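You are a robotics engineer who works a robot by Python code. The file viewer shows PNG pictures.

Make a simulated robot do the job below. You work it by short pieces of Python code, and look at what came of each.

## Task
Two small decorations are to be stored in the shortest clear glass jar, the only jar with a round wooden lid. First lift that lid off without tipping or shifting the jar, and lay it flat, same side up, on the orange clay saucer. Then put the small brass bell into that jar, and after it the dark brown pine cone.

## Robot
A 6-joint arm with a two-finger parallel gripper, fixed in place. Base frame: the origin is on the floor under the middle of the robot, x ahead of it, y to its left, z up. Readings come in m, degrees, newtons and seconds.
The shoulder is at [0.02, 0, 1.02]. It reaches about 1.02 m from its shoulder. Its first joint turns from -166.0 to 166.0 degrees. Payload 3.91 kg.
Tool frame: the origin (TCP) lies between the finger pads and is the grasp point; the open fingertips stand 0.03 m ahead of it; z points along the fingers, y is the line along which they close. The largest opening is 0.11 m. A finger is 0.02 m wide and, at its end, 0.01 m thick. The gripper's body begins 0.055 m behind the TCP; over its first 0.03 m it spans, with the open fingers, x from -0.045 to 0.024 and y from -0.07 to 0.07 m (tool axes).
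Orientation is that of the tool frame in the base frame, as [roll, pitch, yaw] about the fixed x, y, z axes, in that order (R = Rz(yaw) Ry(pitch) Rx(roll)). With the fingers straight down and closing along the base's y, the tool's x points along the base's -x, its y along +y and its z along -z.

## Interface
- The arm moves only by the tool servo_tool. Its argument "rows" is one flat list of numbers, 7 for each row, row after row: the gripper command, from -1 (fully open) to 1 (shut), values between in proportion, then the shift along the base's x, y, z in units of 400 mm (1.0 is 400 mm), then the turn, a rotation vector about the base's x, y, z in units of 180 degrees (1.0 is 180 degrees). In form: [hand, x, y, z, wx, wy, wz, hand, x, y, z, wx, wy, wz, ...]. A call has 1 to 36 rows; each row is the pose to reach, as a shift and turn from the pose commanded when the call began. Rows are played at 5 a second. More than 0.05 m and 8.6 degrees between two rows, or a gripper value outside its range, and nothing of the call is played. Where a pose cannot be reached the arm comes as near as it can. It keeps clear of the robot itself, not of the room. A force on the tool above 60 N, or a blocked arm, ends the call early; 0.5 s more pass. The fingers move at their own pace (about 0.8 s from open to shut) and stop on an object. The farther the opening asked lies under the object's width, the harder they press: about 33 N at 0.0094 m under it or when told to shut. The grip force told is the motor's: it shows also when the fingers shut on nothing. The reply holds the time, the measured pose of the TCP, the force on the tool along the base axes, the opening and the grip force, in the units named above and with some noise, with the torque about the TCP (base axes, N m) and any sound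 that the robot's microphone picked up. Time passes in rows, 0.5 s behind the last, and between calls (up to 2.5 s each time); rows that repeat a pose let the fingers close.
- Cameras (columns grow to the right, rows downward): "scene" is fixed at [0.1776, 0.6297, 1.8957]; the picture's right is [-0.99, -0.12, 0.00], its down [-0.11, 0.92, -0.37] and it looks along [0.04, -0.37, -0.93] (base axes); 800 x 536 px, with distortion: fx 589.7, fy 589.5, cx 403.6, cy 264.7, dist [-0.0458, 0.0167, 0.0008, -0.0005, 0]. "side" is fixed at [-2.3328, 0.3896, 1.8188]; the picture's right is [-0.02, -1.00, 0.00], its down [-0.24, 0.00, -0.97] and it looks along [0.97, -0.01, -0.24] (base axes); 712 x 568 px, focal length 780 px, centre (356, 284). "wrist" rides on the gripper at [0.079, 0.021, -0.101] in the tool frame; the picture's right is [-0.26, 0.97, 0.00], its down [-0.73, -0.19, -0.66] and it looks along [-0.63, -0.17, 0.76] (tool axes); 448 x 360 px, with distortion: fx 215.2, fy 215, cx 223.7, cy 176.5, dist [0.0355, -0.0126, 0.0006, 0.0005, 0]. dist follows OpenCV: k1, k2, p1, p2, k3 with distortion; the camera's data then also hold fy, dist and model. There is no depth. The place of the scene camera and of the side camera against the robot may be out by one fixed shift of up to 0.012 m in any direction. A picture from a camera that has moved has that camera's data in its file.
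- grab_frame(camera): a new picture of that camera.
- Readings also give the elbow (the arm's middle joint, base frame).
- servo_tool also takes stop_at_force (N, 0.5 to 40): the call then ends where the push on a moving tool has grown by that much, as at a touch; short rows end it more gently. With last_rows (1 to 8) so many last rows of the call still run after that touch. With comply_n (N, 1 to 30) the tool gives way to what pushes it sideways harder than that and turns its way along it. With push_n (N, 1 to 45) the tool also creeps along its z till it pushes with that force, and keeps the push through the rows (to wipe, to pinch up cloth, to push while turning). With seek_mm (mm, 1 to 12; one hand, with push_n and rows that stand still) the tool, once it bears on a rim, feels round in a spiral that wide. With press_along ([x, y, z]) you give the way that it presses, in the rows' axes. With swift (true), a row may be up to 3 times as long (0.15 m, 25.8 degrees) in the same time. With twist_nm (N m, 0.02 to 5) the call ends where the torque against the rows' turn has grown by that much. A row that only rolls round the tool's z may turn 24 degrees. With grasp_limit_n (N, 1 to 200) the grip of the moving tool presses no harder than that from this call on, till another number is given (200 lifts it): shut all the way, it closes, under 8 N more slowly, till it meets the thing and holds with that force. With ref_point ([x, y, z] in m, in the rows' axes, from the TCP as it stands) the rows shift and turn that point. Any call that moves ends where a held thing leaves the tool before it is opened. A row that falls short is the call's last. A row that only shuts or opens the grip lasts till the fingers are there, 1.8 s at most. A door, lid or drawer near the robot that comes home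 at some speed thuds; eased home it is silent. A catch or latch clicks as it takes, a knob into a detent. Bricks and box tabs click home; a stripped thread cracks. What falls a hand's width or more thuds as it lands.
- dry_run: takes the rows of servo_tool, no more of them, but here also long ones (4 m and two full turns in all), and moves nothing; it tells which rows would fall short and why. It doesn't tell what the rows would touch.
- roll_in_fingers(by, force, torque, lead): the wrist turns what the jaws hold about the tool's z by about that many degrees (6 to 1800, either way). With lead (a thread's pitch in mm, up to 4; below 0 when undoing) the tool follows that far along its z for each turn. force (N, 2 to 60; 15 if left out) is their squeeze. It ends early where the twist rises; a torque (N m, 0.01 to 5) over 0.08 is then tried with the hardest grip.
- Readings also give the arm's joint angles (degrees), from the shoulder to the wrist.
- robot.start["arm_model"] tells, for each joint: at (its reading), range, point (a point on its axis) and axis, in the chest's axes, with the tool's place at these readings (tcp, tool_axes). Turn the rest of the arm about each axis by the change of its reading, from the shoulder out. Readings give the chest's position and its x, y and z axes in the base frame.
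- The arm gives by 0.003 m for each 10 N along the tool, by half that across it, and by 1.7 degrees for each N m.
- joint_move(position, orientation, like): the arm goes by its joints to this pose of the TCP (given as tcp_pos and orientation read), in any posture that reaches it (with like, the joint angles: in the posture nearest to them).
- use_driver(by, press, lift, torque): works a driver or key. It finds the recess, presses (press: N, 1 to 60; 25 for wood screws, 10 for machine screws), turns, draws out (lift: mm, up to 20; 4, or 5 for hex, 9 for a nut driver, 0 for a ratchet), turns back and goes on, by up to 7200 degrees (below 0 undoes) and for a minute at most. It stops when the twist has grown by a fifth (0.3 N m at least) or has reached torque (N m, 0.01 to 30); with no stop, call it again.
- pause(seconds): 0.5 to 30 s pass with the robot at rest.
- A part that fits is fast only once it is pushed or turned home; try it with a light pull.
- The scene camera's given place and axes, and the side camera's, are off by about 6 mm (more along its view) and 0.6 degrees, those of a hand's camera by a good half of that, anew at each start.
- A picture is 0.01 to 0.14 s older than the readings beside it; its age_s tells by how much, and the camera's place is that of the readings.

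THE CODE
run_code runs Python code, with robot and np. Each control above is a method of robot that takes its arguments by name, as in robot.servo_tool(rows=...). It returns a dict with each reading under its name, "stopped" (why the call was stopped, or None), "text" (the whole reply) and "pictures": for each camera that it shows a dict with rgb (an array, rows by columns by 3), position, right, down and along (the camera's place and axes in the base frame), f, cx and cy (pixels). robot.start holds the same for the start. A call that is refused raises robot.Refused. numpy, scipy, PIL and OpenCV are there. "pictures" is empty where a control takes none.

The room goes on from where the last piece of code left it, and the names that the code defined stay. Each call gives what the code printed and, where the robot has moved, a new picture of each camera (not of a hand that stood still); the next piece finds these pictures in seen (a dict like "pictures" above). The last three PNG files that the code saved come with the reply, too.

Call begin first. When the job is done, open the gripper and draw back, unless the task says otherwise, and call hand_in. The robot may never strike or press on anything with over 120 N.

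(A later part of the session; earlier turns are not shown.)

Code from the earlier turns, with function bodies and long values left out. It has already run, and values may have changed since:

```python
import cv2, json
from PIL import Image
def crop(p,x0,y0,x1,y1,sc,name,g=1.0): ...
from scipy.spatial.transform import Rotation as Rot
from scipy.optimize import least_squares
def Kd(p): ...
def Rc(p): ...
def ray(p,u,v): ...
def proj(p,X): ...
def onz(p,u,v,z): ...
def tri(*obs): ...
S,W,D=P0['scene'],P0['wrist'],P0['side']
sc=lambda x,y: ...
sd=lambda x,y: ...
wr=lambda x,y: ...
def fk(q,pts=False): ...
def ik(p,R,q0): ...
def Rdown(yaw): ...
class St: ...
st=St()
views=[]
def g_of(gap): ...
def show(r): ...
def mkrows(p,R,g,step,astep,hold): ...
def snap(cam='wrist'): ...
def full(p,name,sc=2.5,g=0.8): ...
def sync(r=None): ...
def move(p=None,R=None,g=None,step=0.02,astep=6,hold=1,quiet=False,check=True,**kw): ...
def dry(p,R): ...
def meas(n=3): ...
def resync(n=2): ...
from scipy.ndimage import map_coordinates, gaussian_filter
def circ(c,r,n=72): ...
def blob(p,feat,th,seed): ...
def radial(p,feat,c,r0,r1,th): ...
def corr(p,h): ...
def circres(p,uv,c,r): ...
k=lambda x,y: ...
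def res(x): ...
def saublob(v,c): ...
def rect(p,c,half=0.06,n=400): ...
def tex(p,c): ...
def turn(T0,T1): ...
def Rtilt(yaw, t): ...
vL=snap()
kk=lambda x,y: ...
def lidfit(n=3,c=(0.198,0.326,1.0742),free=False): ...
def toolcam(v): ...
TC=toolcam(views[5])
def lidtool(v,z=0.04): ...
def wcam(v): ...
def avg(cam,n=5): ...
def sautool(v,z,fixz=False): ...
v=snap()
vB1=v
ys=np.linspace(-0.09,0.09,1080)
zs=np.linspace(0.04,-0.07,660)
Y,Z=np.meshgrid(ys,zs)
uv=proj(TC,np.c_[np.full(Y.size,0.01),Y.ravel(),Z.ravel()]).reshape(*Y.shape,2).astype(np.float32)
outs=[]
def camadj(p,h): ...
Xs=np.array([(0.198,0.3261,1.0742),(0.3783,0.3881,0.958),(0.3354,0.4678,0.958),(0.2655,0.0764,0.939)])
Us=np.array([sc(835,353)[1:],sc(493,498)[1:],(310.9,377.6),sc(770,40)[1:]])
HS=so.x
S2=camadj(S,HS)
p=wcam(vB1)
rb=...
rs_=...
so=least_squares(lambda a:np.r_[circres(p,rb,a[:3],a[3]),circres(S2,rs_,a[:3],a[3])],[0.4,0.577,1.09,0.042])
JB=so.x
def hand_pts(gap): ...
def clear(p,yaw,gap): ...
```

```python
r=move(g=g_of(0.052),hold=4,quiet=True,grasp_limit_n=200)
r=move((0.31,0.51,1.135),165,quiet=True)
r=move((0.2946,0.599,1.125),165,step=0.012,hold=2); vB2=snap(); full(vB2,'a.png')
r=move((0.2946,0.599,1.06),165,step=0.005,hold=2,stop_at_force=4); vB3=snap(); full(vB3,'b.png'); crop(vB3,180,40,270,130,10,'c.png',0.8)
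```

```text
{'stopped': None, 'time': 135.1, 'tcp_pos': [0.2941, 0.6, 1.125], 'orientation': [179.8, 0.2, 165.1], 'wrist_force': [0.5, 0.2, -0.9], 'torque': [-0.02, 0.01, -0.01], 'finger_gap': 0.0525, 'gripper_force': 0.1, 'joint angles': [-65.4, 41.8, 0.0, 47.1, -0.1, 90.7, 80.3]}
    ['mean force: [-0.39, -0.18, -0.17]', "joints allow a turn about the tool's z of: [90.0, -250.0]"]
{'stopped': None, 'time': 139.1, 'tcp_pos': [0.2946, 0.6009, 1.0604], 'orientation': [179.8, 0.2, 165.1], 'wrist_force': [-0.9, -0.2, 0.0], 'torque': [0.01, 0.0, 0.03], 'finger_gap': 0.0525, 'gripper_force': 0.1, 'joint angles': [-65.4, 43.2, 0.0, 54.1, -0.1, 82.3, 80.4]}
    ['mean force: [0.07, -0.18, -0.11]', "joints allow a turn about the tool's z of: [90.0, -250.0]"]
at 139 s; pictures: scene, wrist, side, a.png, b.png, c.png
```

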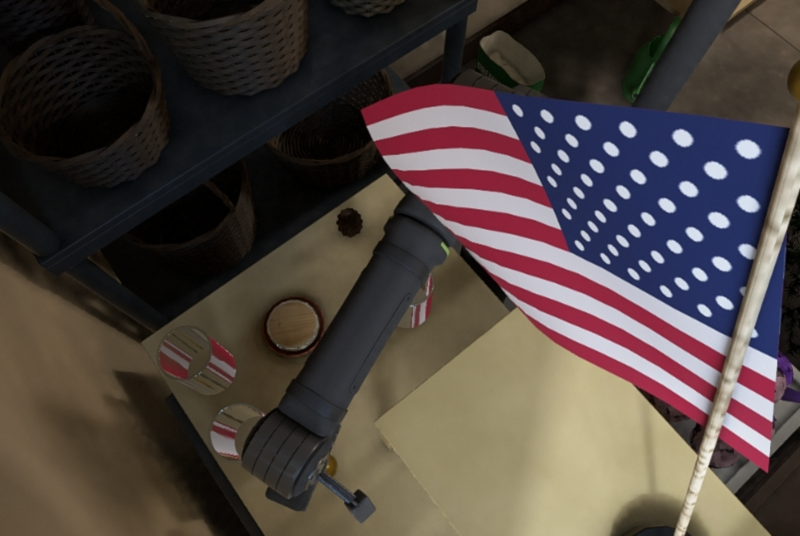

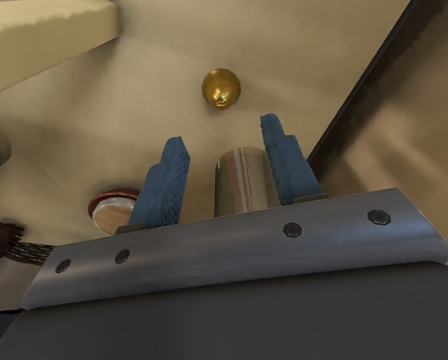

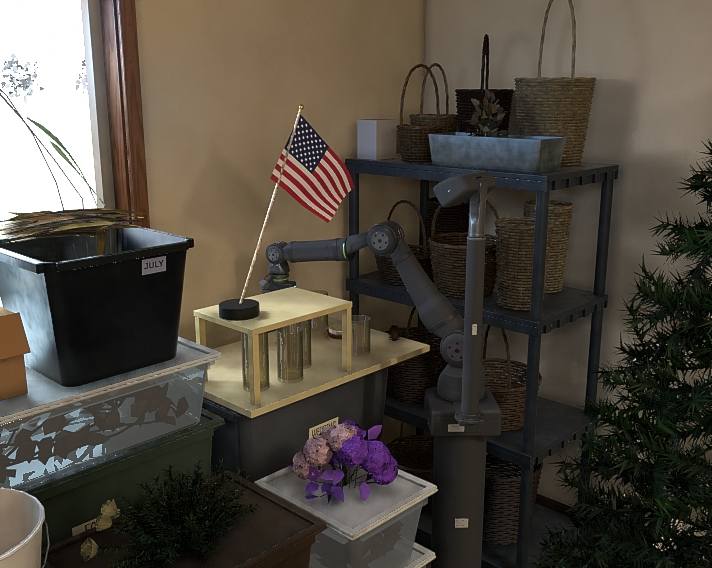

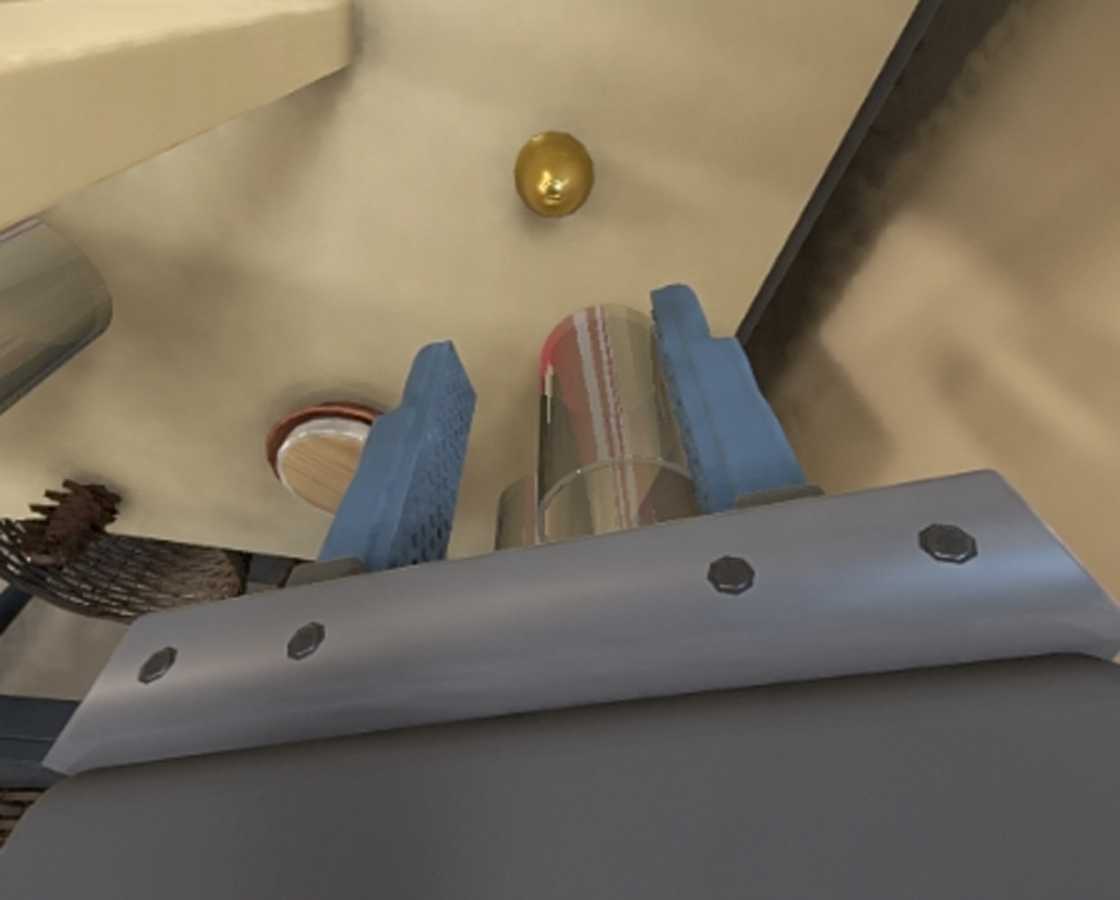

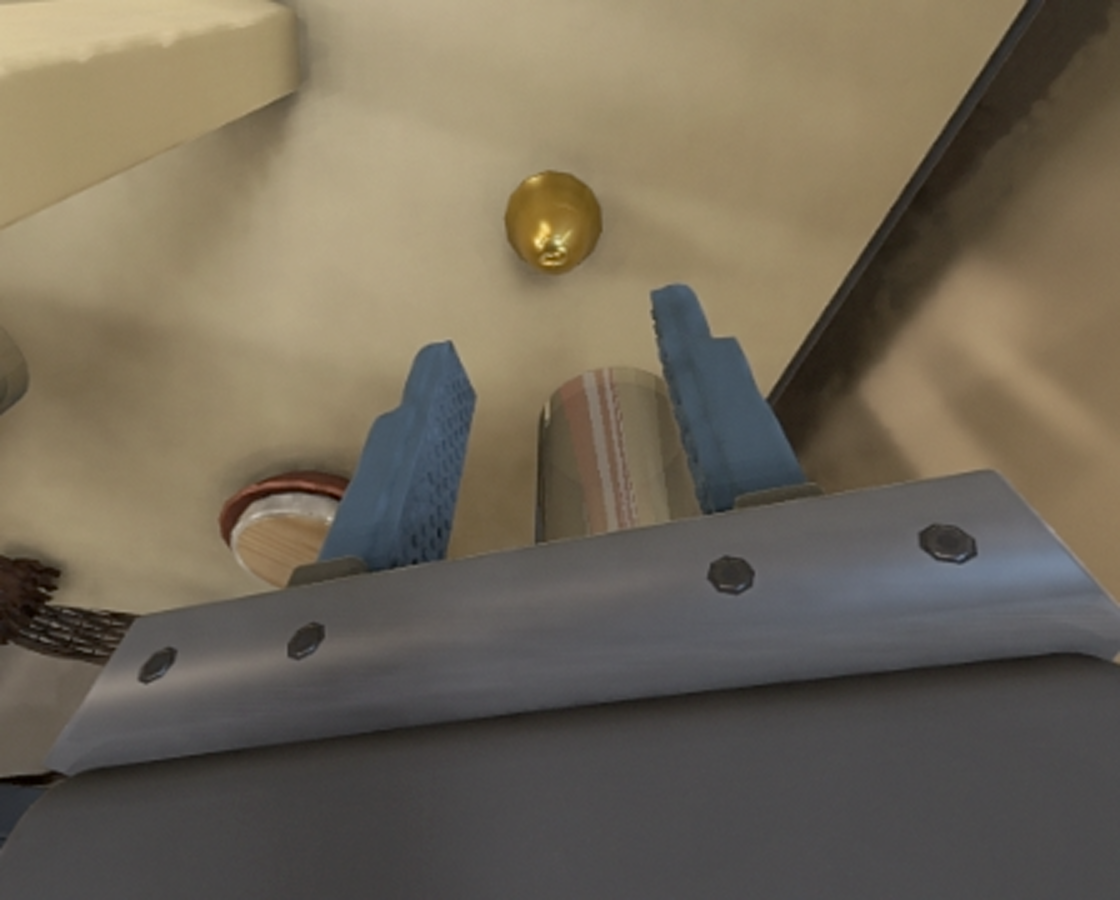

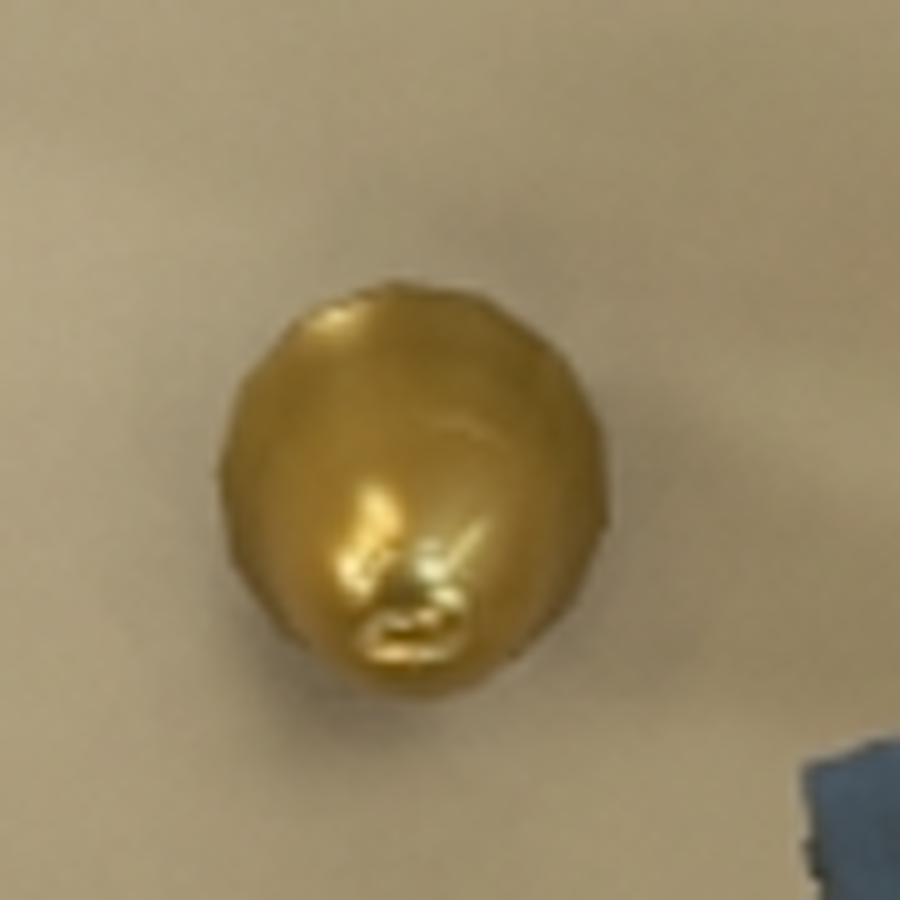

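```python
p=wcam(vB3); kk=lambda x,y:np.array([180+(x+.5)/10-.5,40+(y+.5)/10-.5])
bb=np.array([kk(*a) for a in [(400,281),(480,293),(555,345),(598,425),(610,505),(580,590),(530,650),(310,310),(245,385),(219,470),(235,560),(290,635)]])
so=least_squares(lambda a:circres(p,bb,[a[0],a[1],0.9405],a[2]),[0.295,0.6,0.02]);print(so.x,so.fun.std()); BELL=so.x
print('loop',tri((p,*kk(412,640)),(wcam(vL),*(np.array([55,125])+(np.array([380,540])+.5)/14-.5)),(wcam(views[7]),*k(1022,133))))
# side profile from the slanted view: rectify on the vertical plane through the bell
def profile(v,c,half=0.04,z0=0.93,z1=1.01,ppm=8000):
    p=wcam(v); d=np.array([c[0],c[1],0])-p['position']; d[2]=0; d/=np.linalg.norm(d); e=np.array([d[1],-d[0],0])
    a=np.arange(-half,half,1/ppm); z=np.arange(z1,z0,-1/ppm); A,Z=np.meshgrid(a,z)
    X=np.array([c[0],c[1],0])+A.ravel()[:,None]*e+Z.ravel()[:,None]*[0,0,1]
    uv=proj(p,X).reshape(*A.shape,2).astype(np.float32); im=cv2.remap(v['rgb'],uv[...,0],uv[...,1],cv2.INTER_CUBIC)
    im=(255*(im/255.)**0.7).astype(np.uint8); n=int(ppm/100)
    im[::n]=(0,200,255); im[:,::n]=(0,200,255); return im
Image.fromarray(np.hstack([profile(vL,BELL),profile(views[7],BELL)])).save('a.png')
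```

```text
[0.2935 0.6003 0.0196] 0.17798571294944893
loop (array([0.294 , 0.6012, 0.9785]), [0.0016, 0.0018, 0.0003])
at 139 s; pictures: a.png
```

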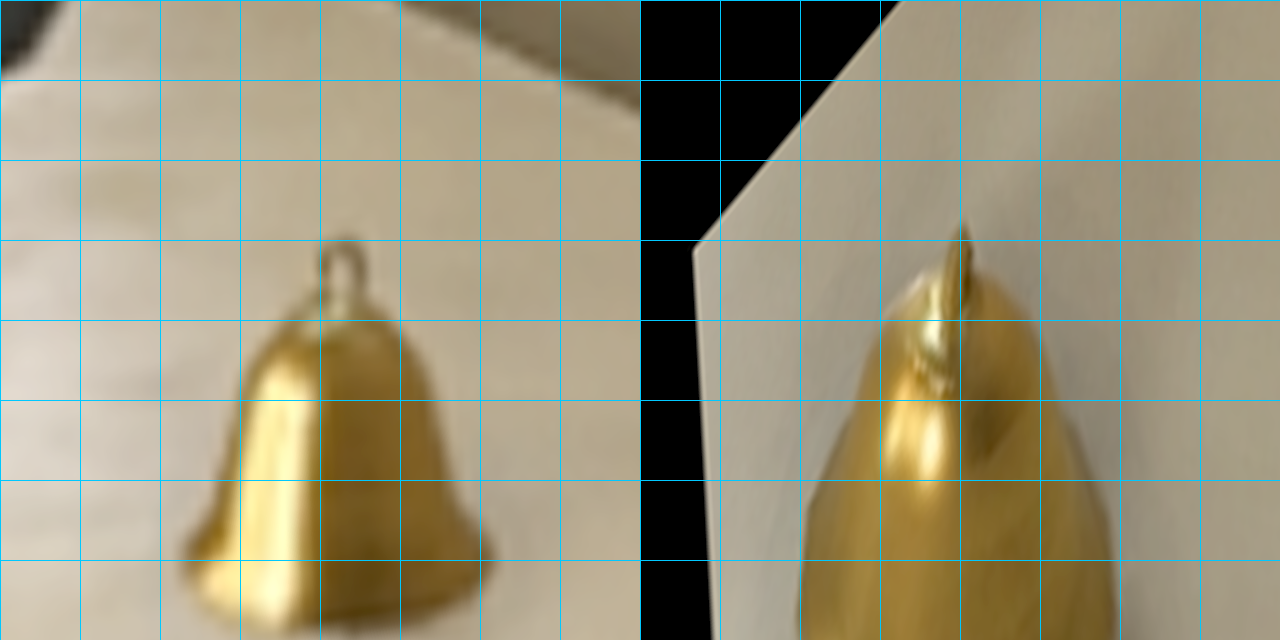

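```python
def bellfit(v,z):
    im=v['rgb'].astype(float); f=(im[...,0]-im[...,2])/(im[...,0]+im[...,2]+10)
    out=[]
    for a in np.radians(np.linspace(-85,85,30)):
        rs=np.linspace(0.0245,0.012,80)
        uv=proj(TC,np.c_[rs*np.cos(a),rs*np.sin(a),np.full(80,z)])
        ff=map_coordinates(f,[uv[:,1],uv[:,0]],order=1); j=np.where(ff>0.42)[0]
        if len(j) and j[0]>0: out.append(uv[j[0]])
    u=np.array(out); s2=least_squares(lambda a:circres(TC,u,[a[0],a[1],z],a[2]),[0,0,0.0196],loss='soft_l1'); print(s2.x,s2.fun.std().round(2),len(u)); return s2.x
r=move(st.p+[-0.001,-0.0006,-0.04],step=0.004,hold=2,stop_at_force=4); v=snap(); full(v,'a.png'); o=bellfit(v,r['tcp_pos'][2]-0.9405)
```

```text
{'stopped': None, 'time': 142.3, 'tcp_pos': [0.2942, 0.5987, 1.0209], 'orientation': [179.6, 0.3, 165.1], 'wrist_force': [0.2, 0.4, -0.7], 'torque': [0.03, -0.01, 0.0], 'finger_gap': 0.0525, 'gripper_force': 0.0, 'joint angles': [-65.5, 44.5, 0.0, 57.8, -0.1, 77.3, 80.4]}
    ['mean force: [0.1, 0.13, -0.23]', "joints allow a turn about the tool's z of: [90.0, -250.0]"]
[-0.0003 -0.0004  0.0193] 0.73 30
at 142 s; pictures: scene, wrist, side, a.png
```

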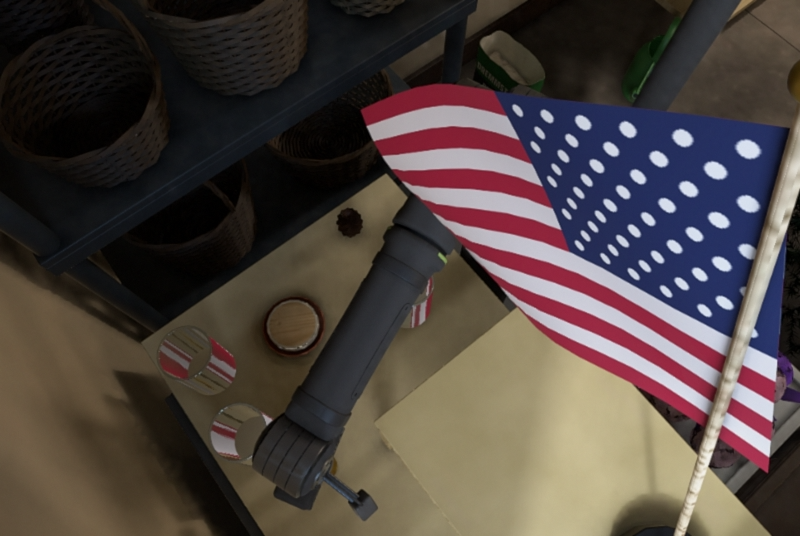

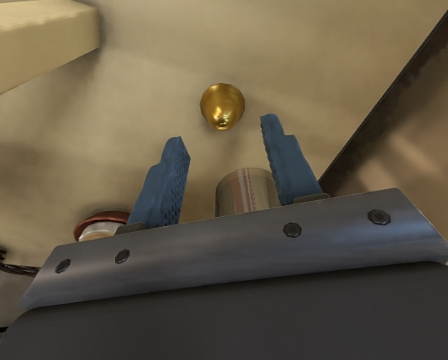

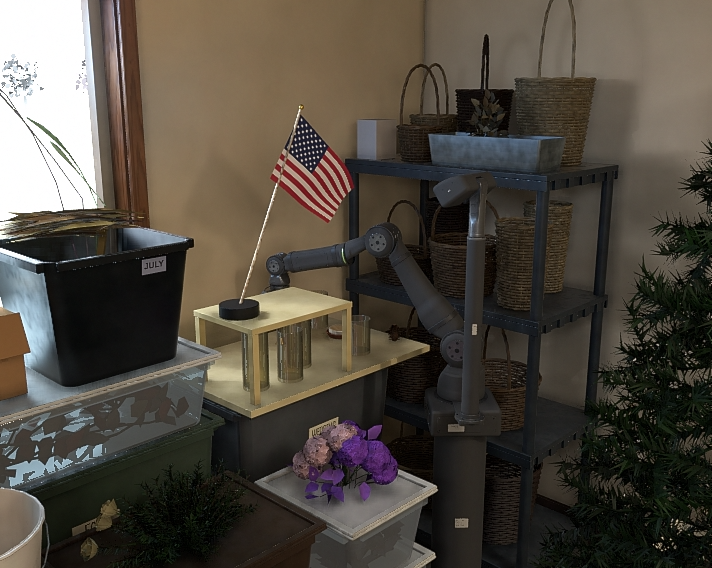

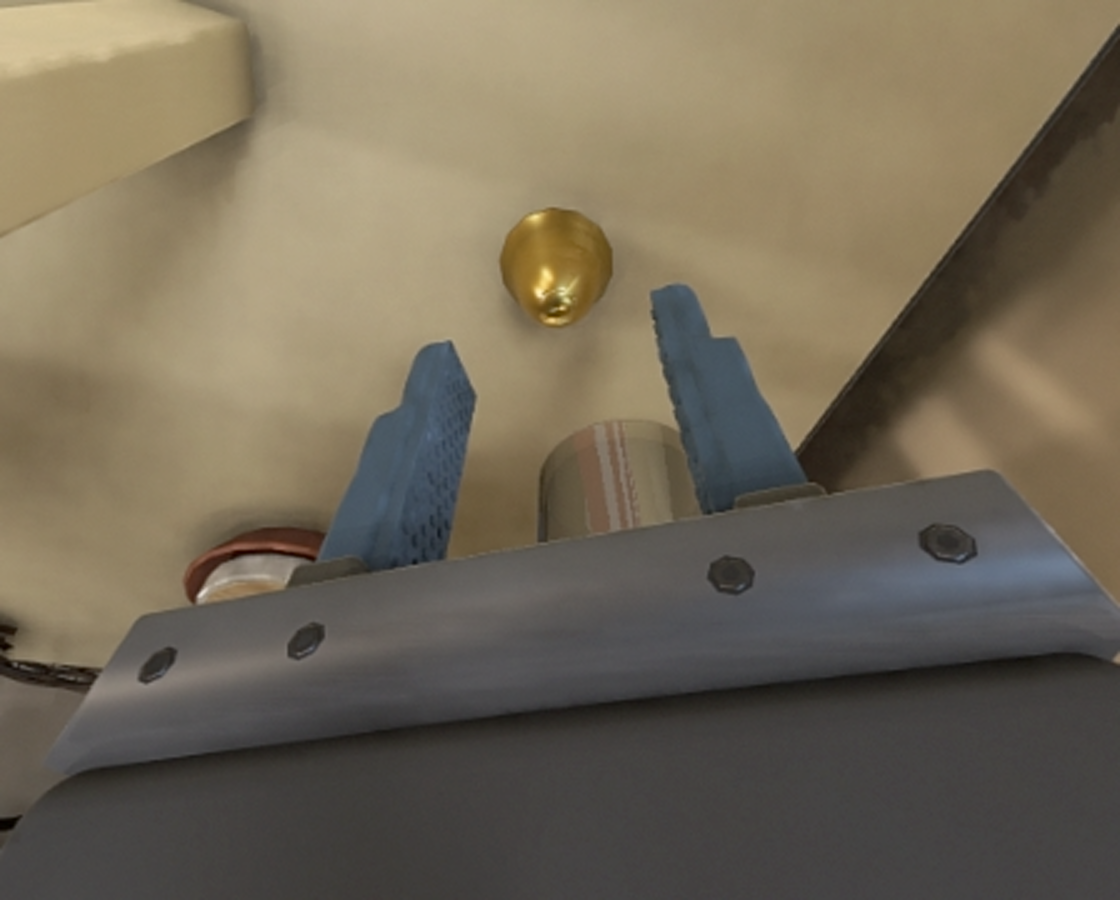

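```python
r=move(st.p+[0,0,-0.036],step=0.003,hold=2,stop_at_force=4); v=snap(); full(v,'a.png'); o=bellfit(v,r['tcp_pos'][2]-0.9405)
if not r['stopped']:
    r=move(g=1,hold=12,grasp_limit_n=6); v=snap(); full(v,'b.png'); o=bellfit(v,r['tcp_pos'][2]-0.9405)
```

```text
{'stopped': None, 'time': 146.1, 'tcp_pos': [0.2928, 0.5995, 0.9841], 'orientation': [179.7, 0.1, 165.1], 'wrist_force': [-0.3, 1.0, -0.7], 'torque': [0.03, -0.03, -0.01], 'finger_gap': 0.0525, 'gripper_force': 0.1, 'joint angles': [-65.5, 46.2, 0.0, 60.3, -0.1, 73.1, 80.4]}
    ['mean force: [-0.22, 0.05, -0.06]', "joints allow a turn about the tool's z of: [90.0, -250.0]"]
[-0.      0.      0.0192] 1.21 30
{'stopped': None, 'time': 150.9, 'tcp_pos': [0.2928, 0.5995, 0.9842], 'orientation': [179.7, 0.2, 165.1], 'wrist_force': [0.3, -0.6, 0.6], 'torque': [0.01, 0.02, 0.02], 'finger_gap': 0.0253, 'gripper_force': 3.9, 'joint angles': [-65.5, 46.2, 0.0, 60.3, -0.1, 73.1, 80.4]}
    ['mean force: [-0.05, 0.12, 0.23]', "joints allow a turn about the tool's z of: [90.0, -250.0]"]
[ 0.0004 -0.0003  0.0188] 1.29 29
at 151 s; pictures: scene, wrist, side, a.png, b.png
```

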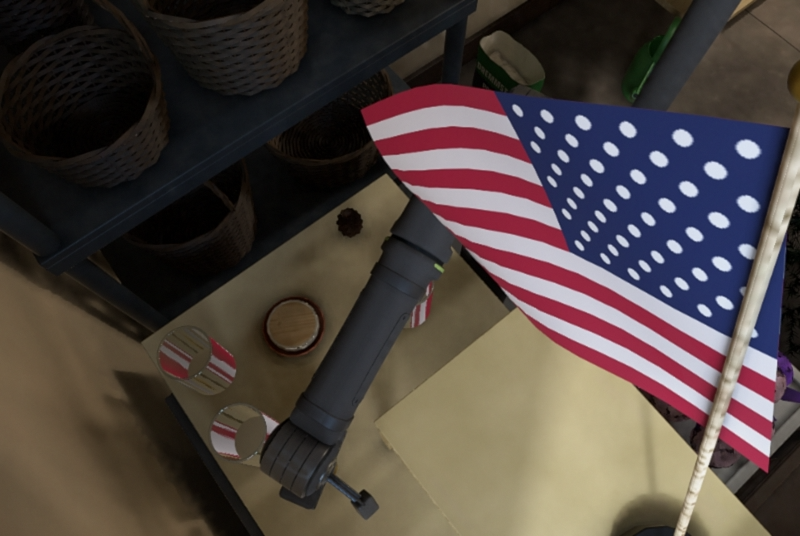

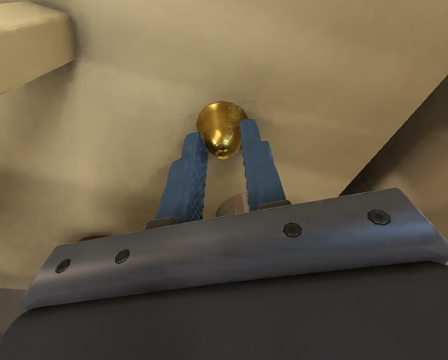

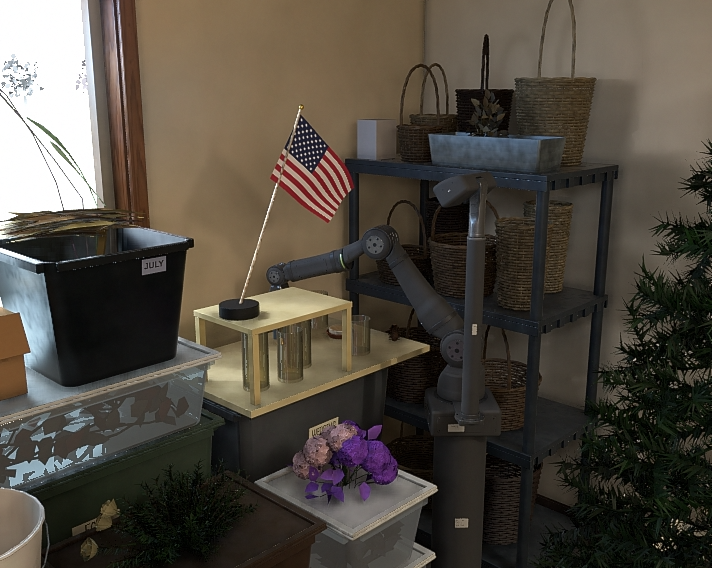

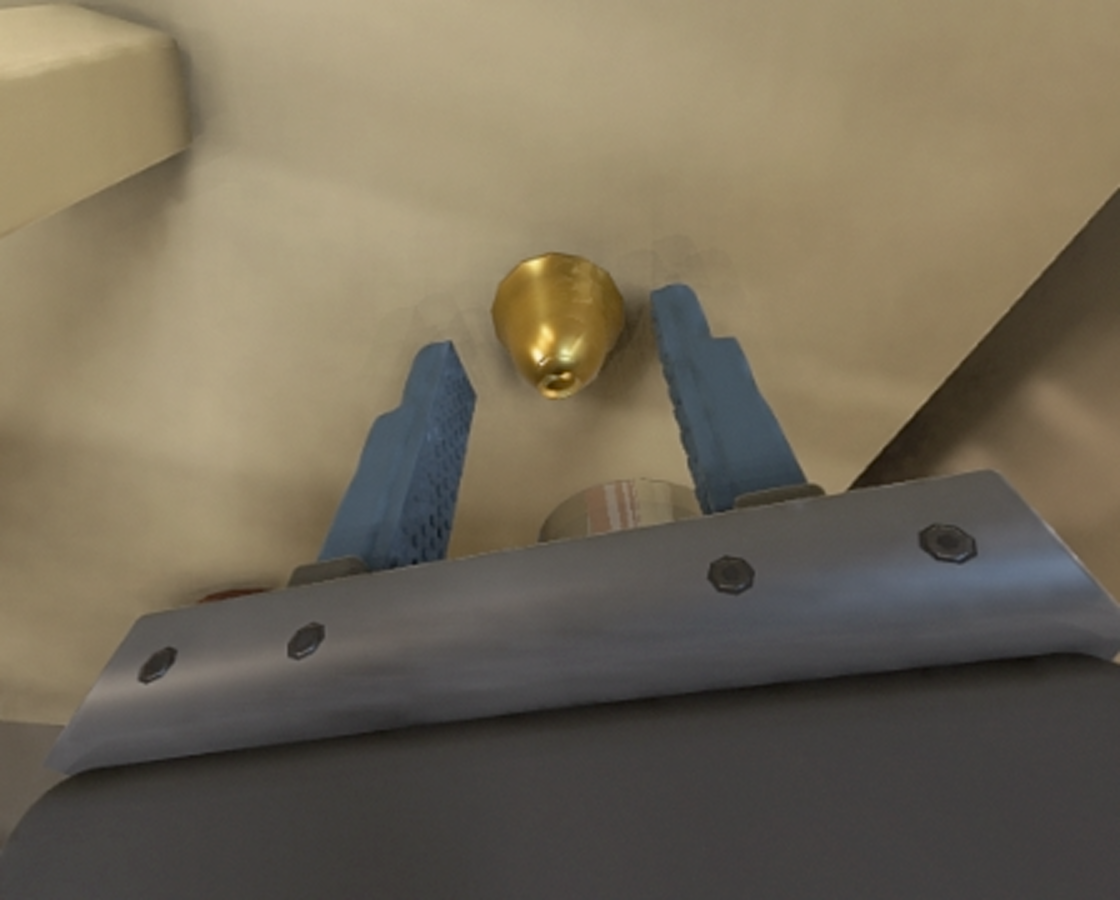

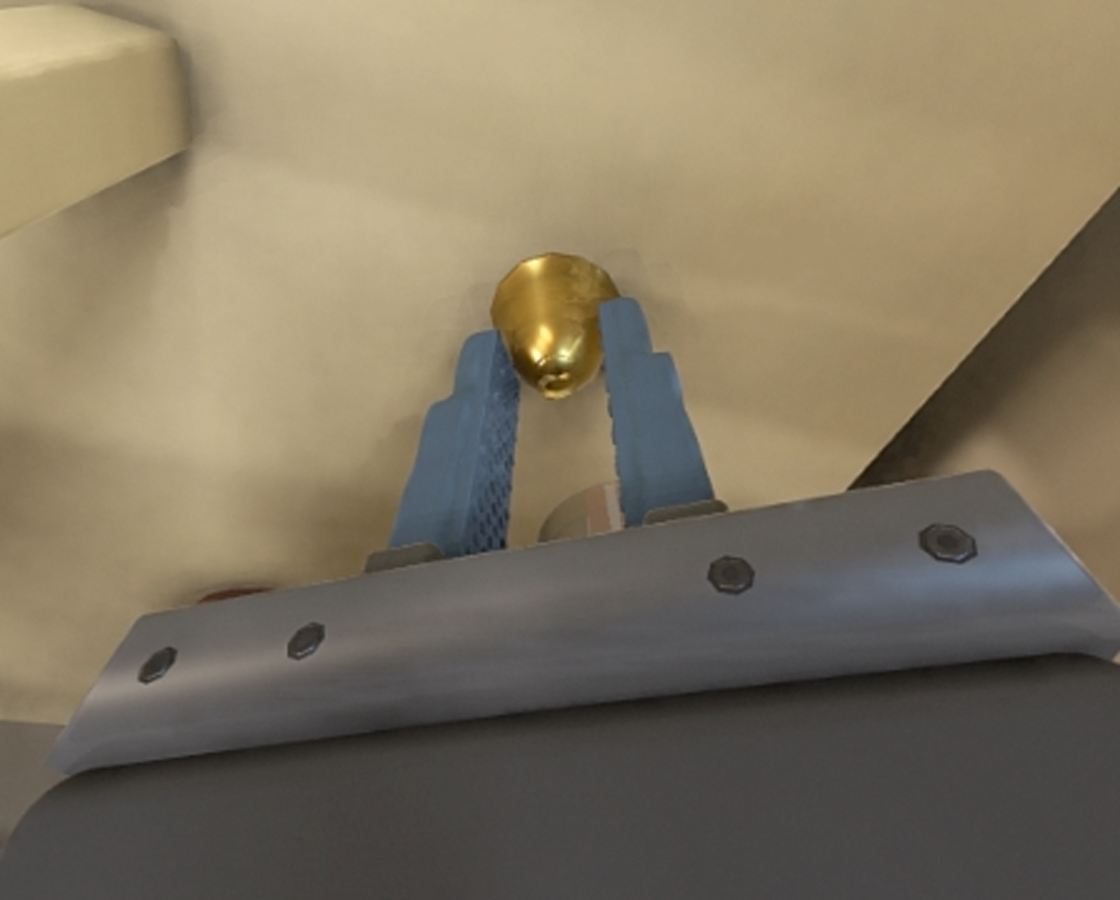

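```python
r=robot.pause(seconds=0.5); show(r)
r=move(st.p+[0,0,0.015],step=0.002,hold=5); v=snap(); full(v,'a.png'); o=bellfit(v,0.0437)
```

```text
{'stopped': None, 'time': 151.4, 'tcp_pos': [0.2928, 0.5995, 0.9842], 'orientation': [179.7, 0.2, 165.1], 'wrist_force': [0.2, 0.4, 0.1], 'torque': [-0.01, -0.03, 0.0], 'finger_gap': 0.0253, 'gripper_force': 3.6, 'joint angles': [-65.5, 46.2, 0.0, 60.3, -0.1, 73.1, 80.4]}
    ['mean force: [0.14, 0.08, 0.1]']
{'stopped': None, 'time': 154.5, 'tcp_pos': [0.2942, 0.599, 0.9992], 'orientation': [179.7, 0.2, 165.1], 'wrist_force': [0.8, -1.1, 0.6], 'torque': [0.0, 0.0, 0.0], 'finger_gap': 0.0253, 'gripper_force': 3.6, 'joint angles': [-65.5, 45.5, 0.0, 59.4, -0.1, 74.8, 80.4]}
    ['mean force: [-0.13, 0.1, -0.45]', "joints allow a turn about the tool's z of: [90.0, -250.0]"]
[ 0.0002 -0.0003  0.0188] 1.25 29
at 155 s; pictures: scene, wrist, side, a.png
```

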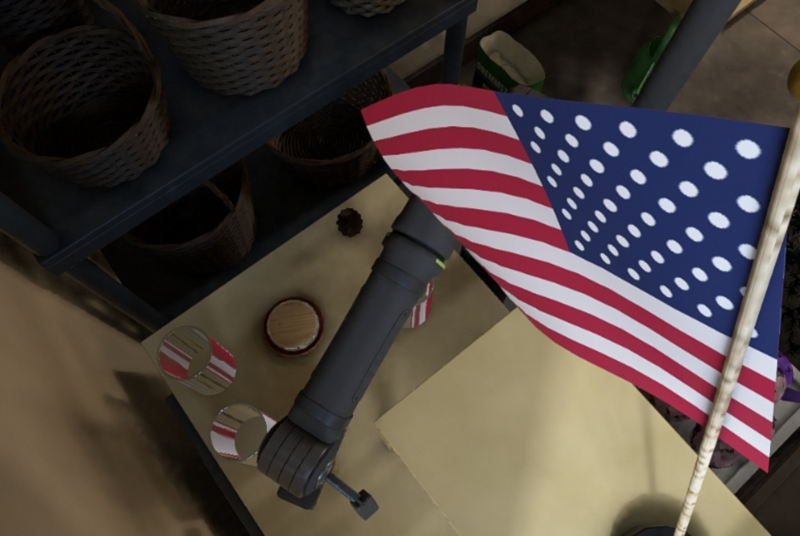

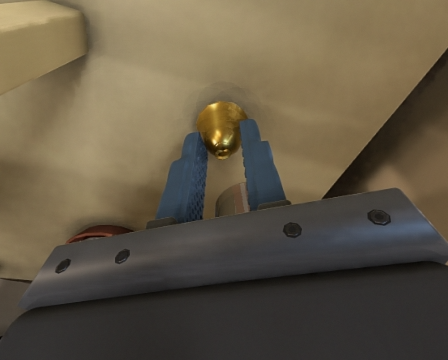

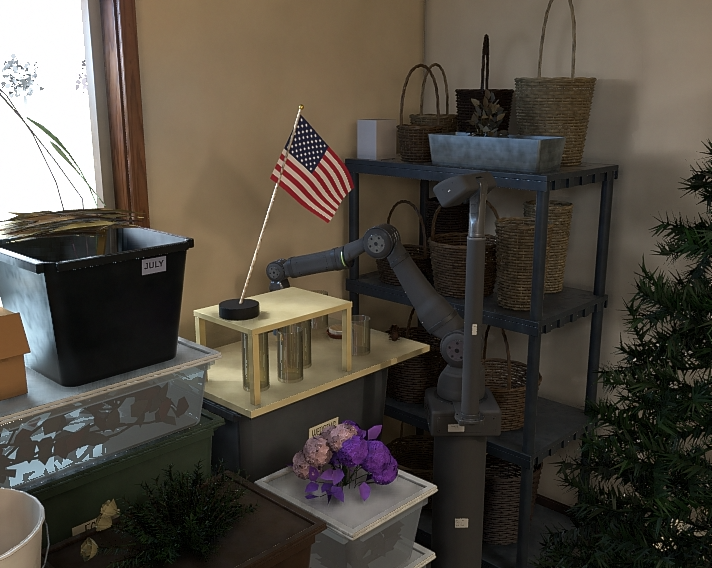

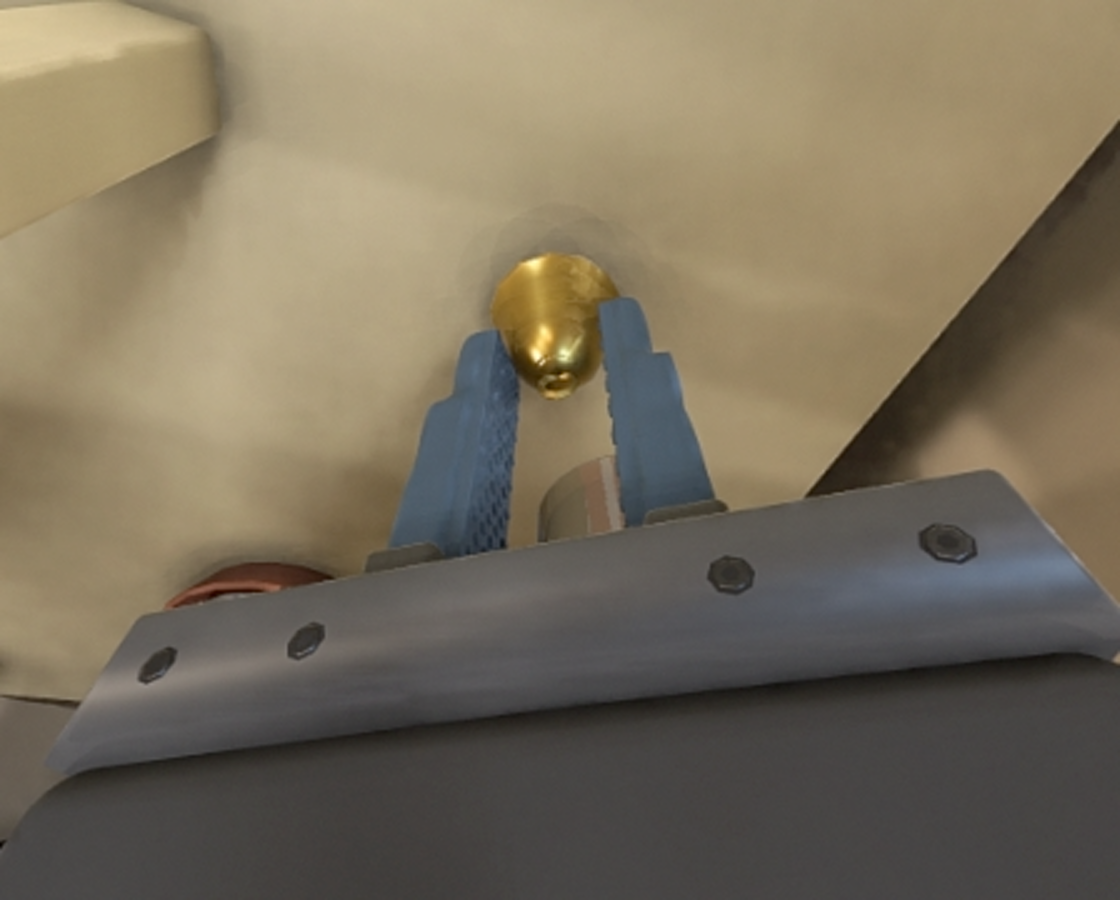

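```python
r=move(g=1,hold=5,grasp_limit_n=10); v=snap(); o=bellfit(v,0.0437)
if r['finger_gap']>0.022:
    r=move((0.2945,0.599,1.128),165,step=0.008,hold=1,quiet=True); v=snap(); o=bellfit(v,0.0437)
if r['finger_gap']>0.022 and not r['stopped']:
    r=move((0.30,0.47,1.13),165,step=0.012,quiet=True)
    r=move((0.26,0.39,1.13),240,step=0.012,astep=5,quiet=True)
    r=move((0.198,0.326,1.13),240,step=0.01,hold=3); vJ=snap(); full(vJ,'a.png'); crop(vJ,160,30,290,180,7,'b.png',0.9)
```

```text
{'stopped': None, 'time': 155.8, 'tcp_pos': [0.2942, 0.5989, 0.9991], 'orientation': [179.7, 0.2, 165.1], 'wrist_force': [-0.8, -0.1, -0.3], 'torque': [0.02, 0.01, 0.01], 'finger_gap': 0.0253, 'gripper_force': 8.9, 'joint angles': [-65.5, 45.5, 0.0, 59.4, -0.1, 74.8, 80.4]}
    ['mean force: [-0.2, 0.19, -0.33]', "joints allow a turn about the tool's z of: [90.0, -250.0]"]
[ 0.0002 -0.0003  0.0188] 1.26 29
[ 0.0002 -0.0004  0.0188] 1.42 29
{'stopped': None, 'time': 170.9, 'tcp_pos': [0.1974, 0.3272, 1.1302], 'orientation': [179.5, 0.1, -120.0], 'wrist_force': [0.2, -0.1, -0.5], 'torque': [-0.02, -0.03, 0.0], 'finger_gap': 0.0253, 'gripper_force': 8.8, 'joint angles': [-61.1, 2.0, 0.0, 99.0, 0.5, 78.9, 1.0]}
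    ['mean force: [-0.32, -0.4, -0.45]', "joints allow a turn about the tool's z of: [170.0, -170.0]"]
at 171 s; pictures: scene, wrist, side, a.png, b.png
```

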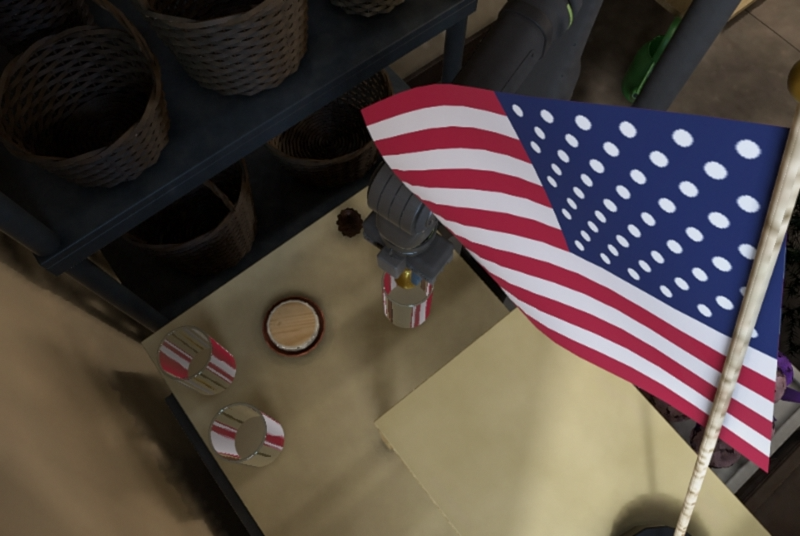

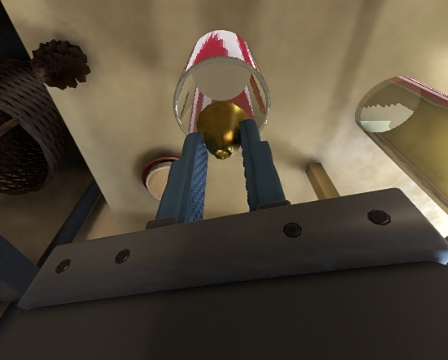

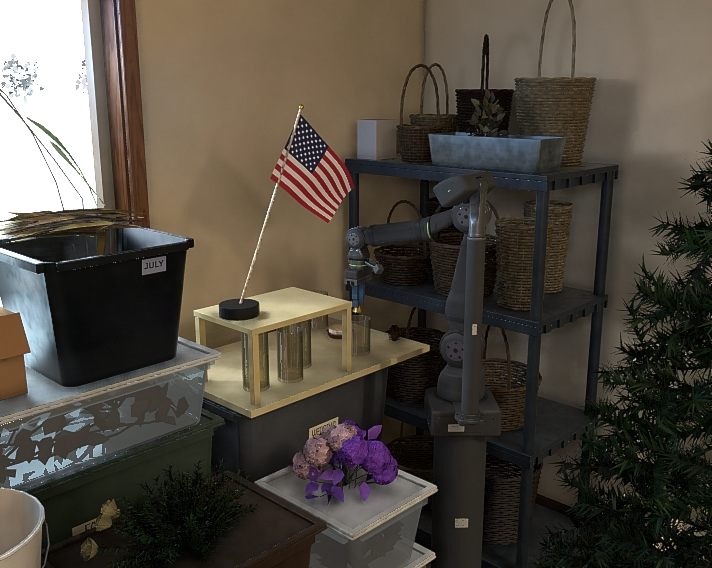

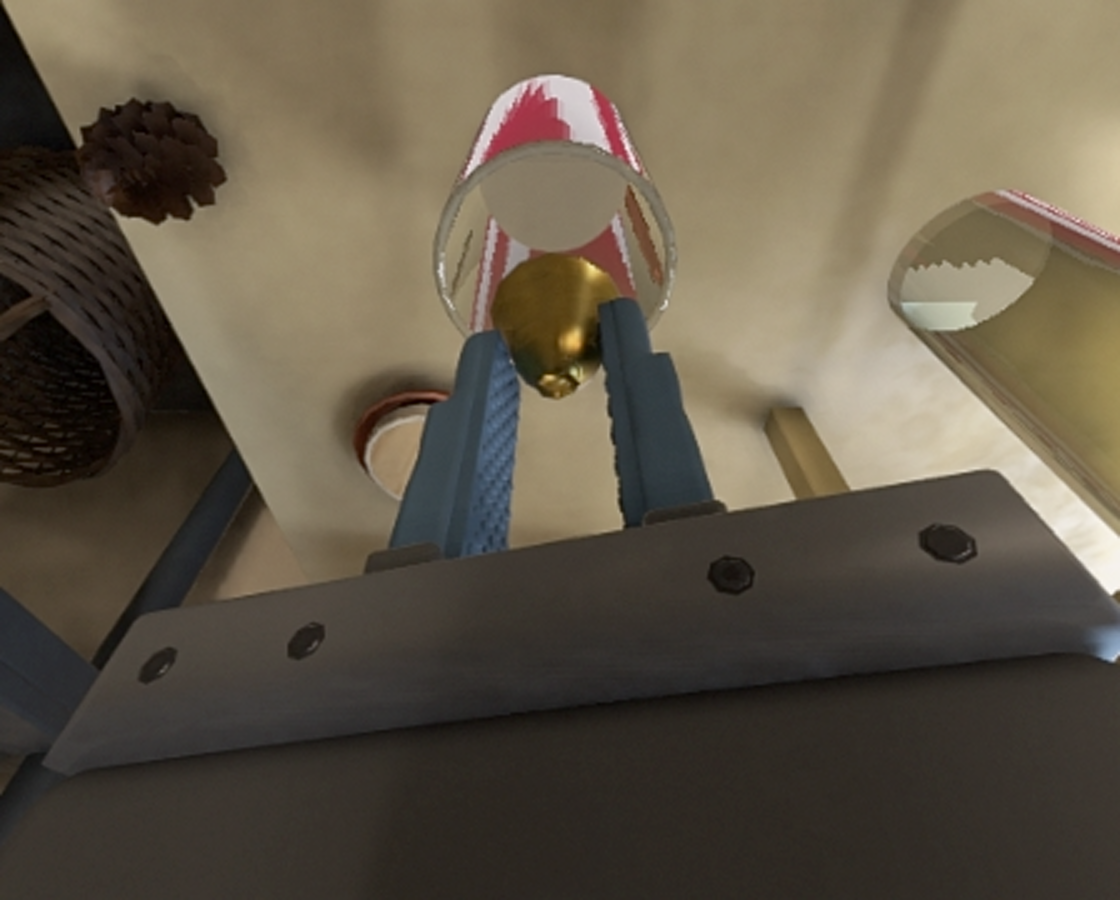

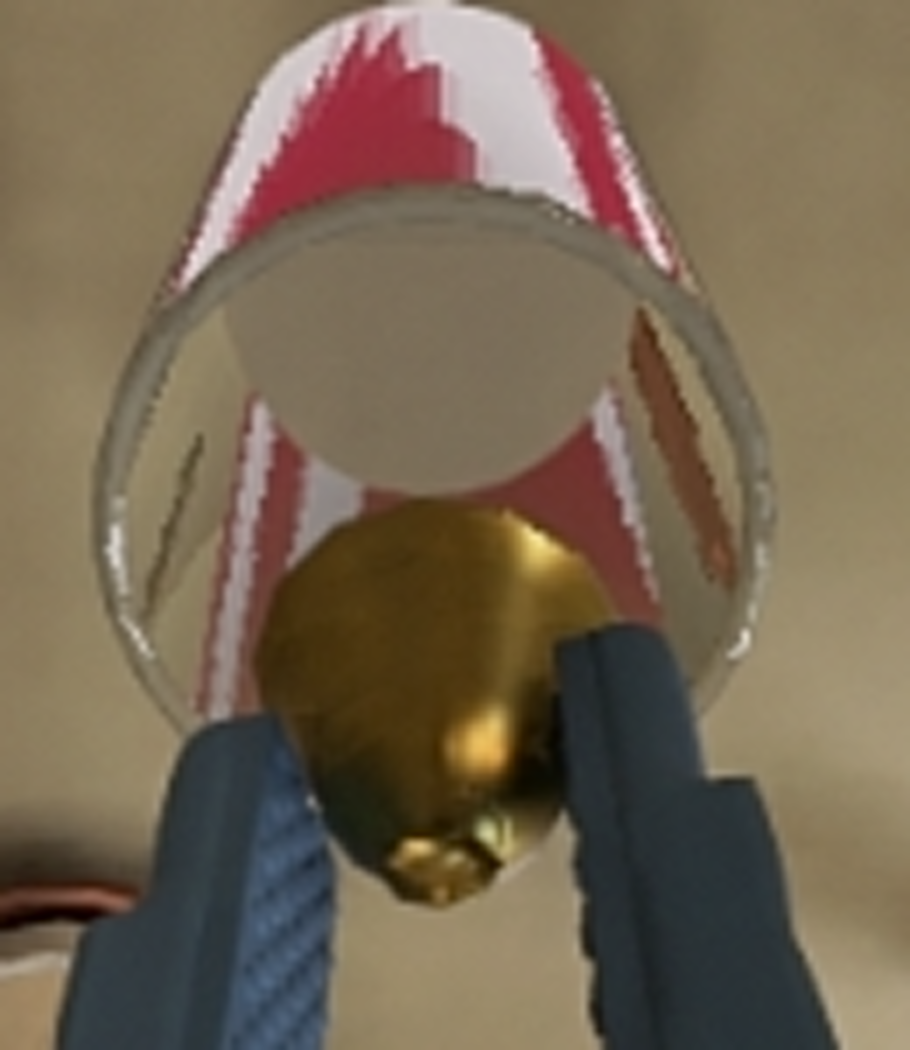

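```python
kk=lambda x,y:np.array([160+(x+.5)/7-.5,30+(y+.5)/7-.5])
ou=np.array([kk(*a) for a in [(440,183),(550,197),(650,252),(725,335),(765,430),(776,520),(758,620),(710,705),(330,200),(230,250),(150,325),(105,430),(92,520),(108,620),(165,720)]])
inn=np.array([kk(*a) for a in [(440,220),(540,232),(630,280),(700,355),(738,450),(743,540),(725,630),(330,238),(240,287),(172,360),(133,450),(128,540),(150,635)]])
flo=np.array([kk(*a) for a in [(228,330),(250,392),(300,450),(370,484),(440,492),(510,477),(570,440),(612,380),(632,320)]])
z=1.1302-1.061
a=least_squares(lambda a:circres(TC,ou,[a[0],a[1],z],a[2]),[0,0,0.04]);print('outer',a.x,a.fun.std())
b=least_squares(lambda a:circres(TC,inn,[a[0],a[1],z],a[2]),[0,0,0.04]);print('inner',b.x,b.fun.std())
p=wcam(vJ); cj=vJ['tcp']+Rot.from_euler('xyz',vJ['ori'],degrees=True).as_matrix()@[a.x[0],a.x[1],z]; print(cj)
c_=least_squares(lambda q:circres(p,flo,[cj[0],cj[1],q[0]],q[1]),[0.945,0.037]);print('floor',c_.x,c_.fun.std())
c_=least_squares(lambda q:circres(p,flo,[cj[0],cj[1],q[0]],b.x[2]),[0.945]);print('floor',c_.x,c_.fun.std())
```

```text
outer [ 0.0018 -0.0003  0.0398] 0.3364237723070789
inner [0.0022 0.0001 0.0361] 0.27730746310265403
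[0.1963 0.3259 1.061 ]
floor [0.9493 0.0363] 0.33251177016150063
floor [0.9499] 0.33508073106851516
at 171 s; pictures: none, as the robot has not moved
```

```python
resync(2); print(st.p,Rot.from_matrix(st.R).as_euler('xyz',degrees=True))
r=move((0.1968,0.3258,1.118),240,step=0.003,hold=1,quiet=True)
r=move((0.1968,0.3258,1.07),240,step=0.004,hold=2,stop_at_force=3)
def rimview(v,name):
    z=v['tcp'][2]-1.061
    a=np.linspace(-0.05,0.05,900); Y,X=np.meshgrid(a,-a)
    uv=proj(TC,np.c_[X.ravel(),Y.ravel(),np.full(X.size,z)]).reshape(900,900,2).astype(np.float32)
    im=cv2.remap(v['rgb'],uv[...,0],uv[...,1],cv2.INTER_CUBIC); im=(255*(im/255.)**0.8).astype(np.uint8)
    for rr in(0.036,0.0398):
        for t in np.linspace(0,2*np.pi,72,endpoint=False): cv2.circle(im,(int(450+rr*9000*np.cos(t)),int(450+rr*9000*np.sin(t))),2,(0,255,0),-1)
    Image.fromarray(im).save(name)
v=snap(); full(v,'a.png'); rimview(v,'b.png')
```

```text
[0.1974 0.3273 1.1302] [ 179.5    0.1 -120. ]
{'stopped': None, 'time': 177.2, 'tcp_pos': [0.1973, 0.3259, 1.0702], 'orientation': [-179.9, 0.1, -119.9], 'wrist_force': [-0.1, -0.6, 0.3], 'torque': [0.01, -0.01, 0.0], 'finger_gap': 0.0253, 'gripper_force': 9.0, 'joint angles': [-61.5, 4.8, 0.0, 105.3, -0.2, 69.8, 1.6]}
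    ['mean force: [-0.45, 0.43, -0.45]', "joints allow a turn about the tool's z of: [170.0, -170.0]"]
at 177 s; pictures: scene, wrist, side, a.png, b.png
```

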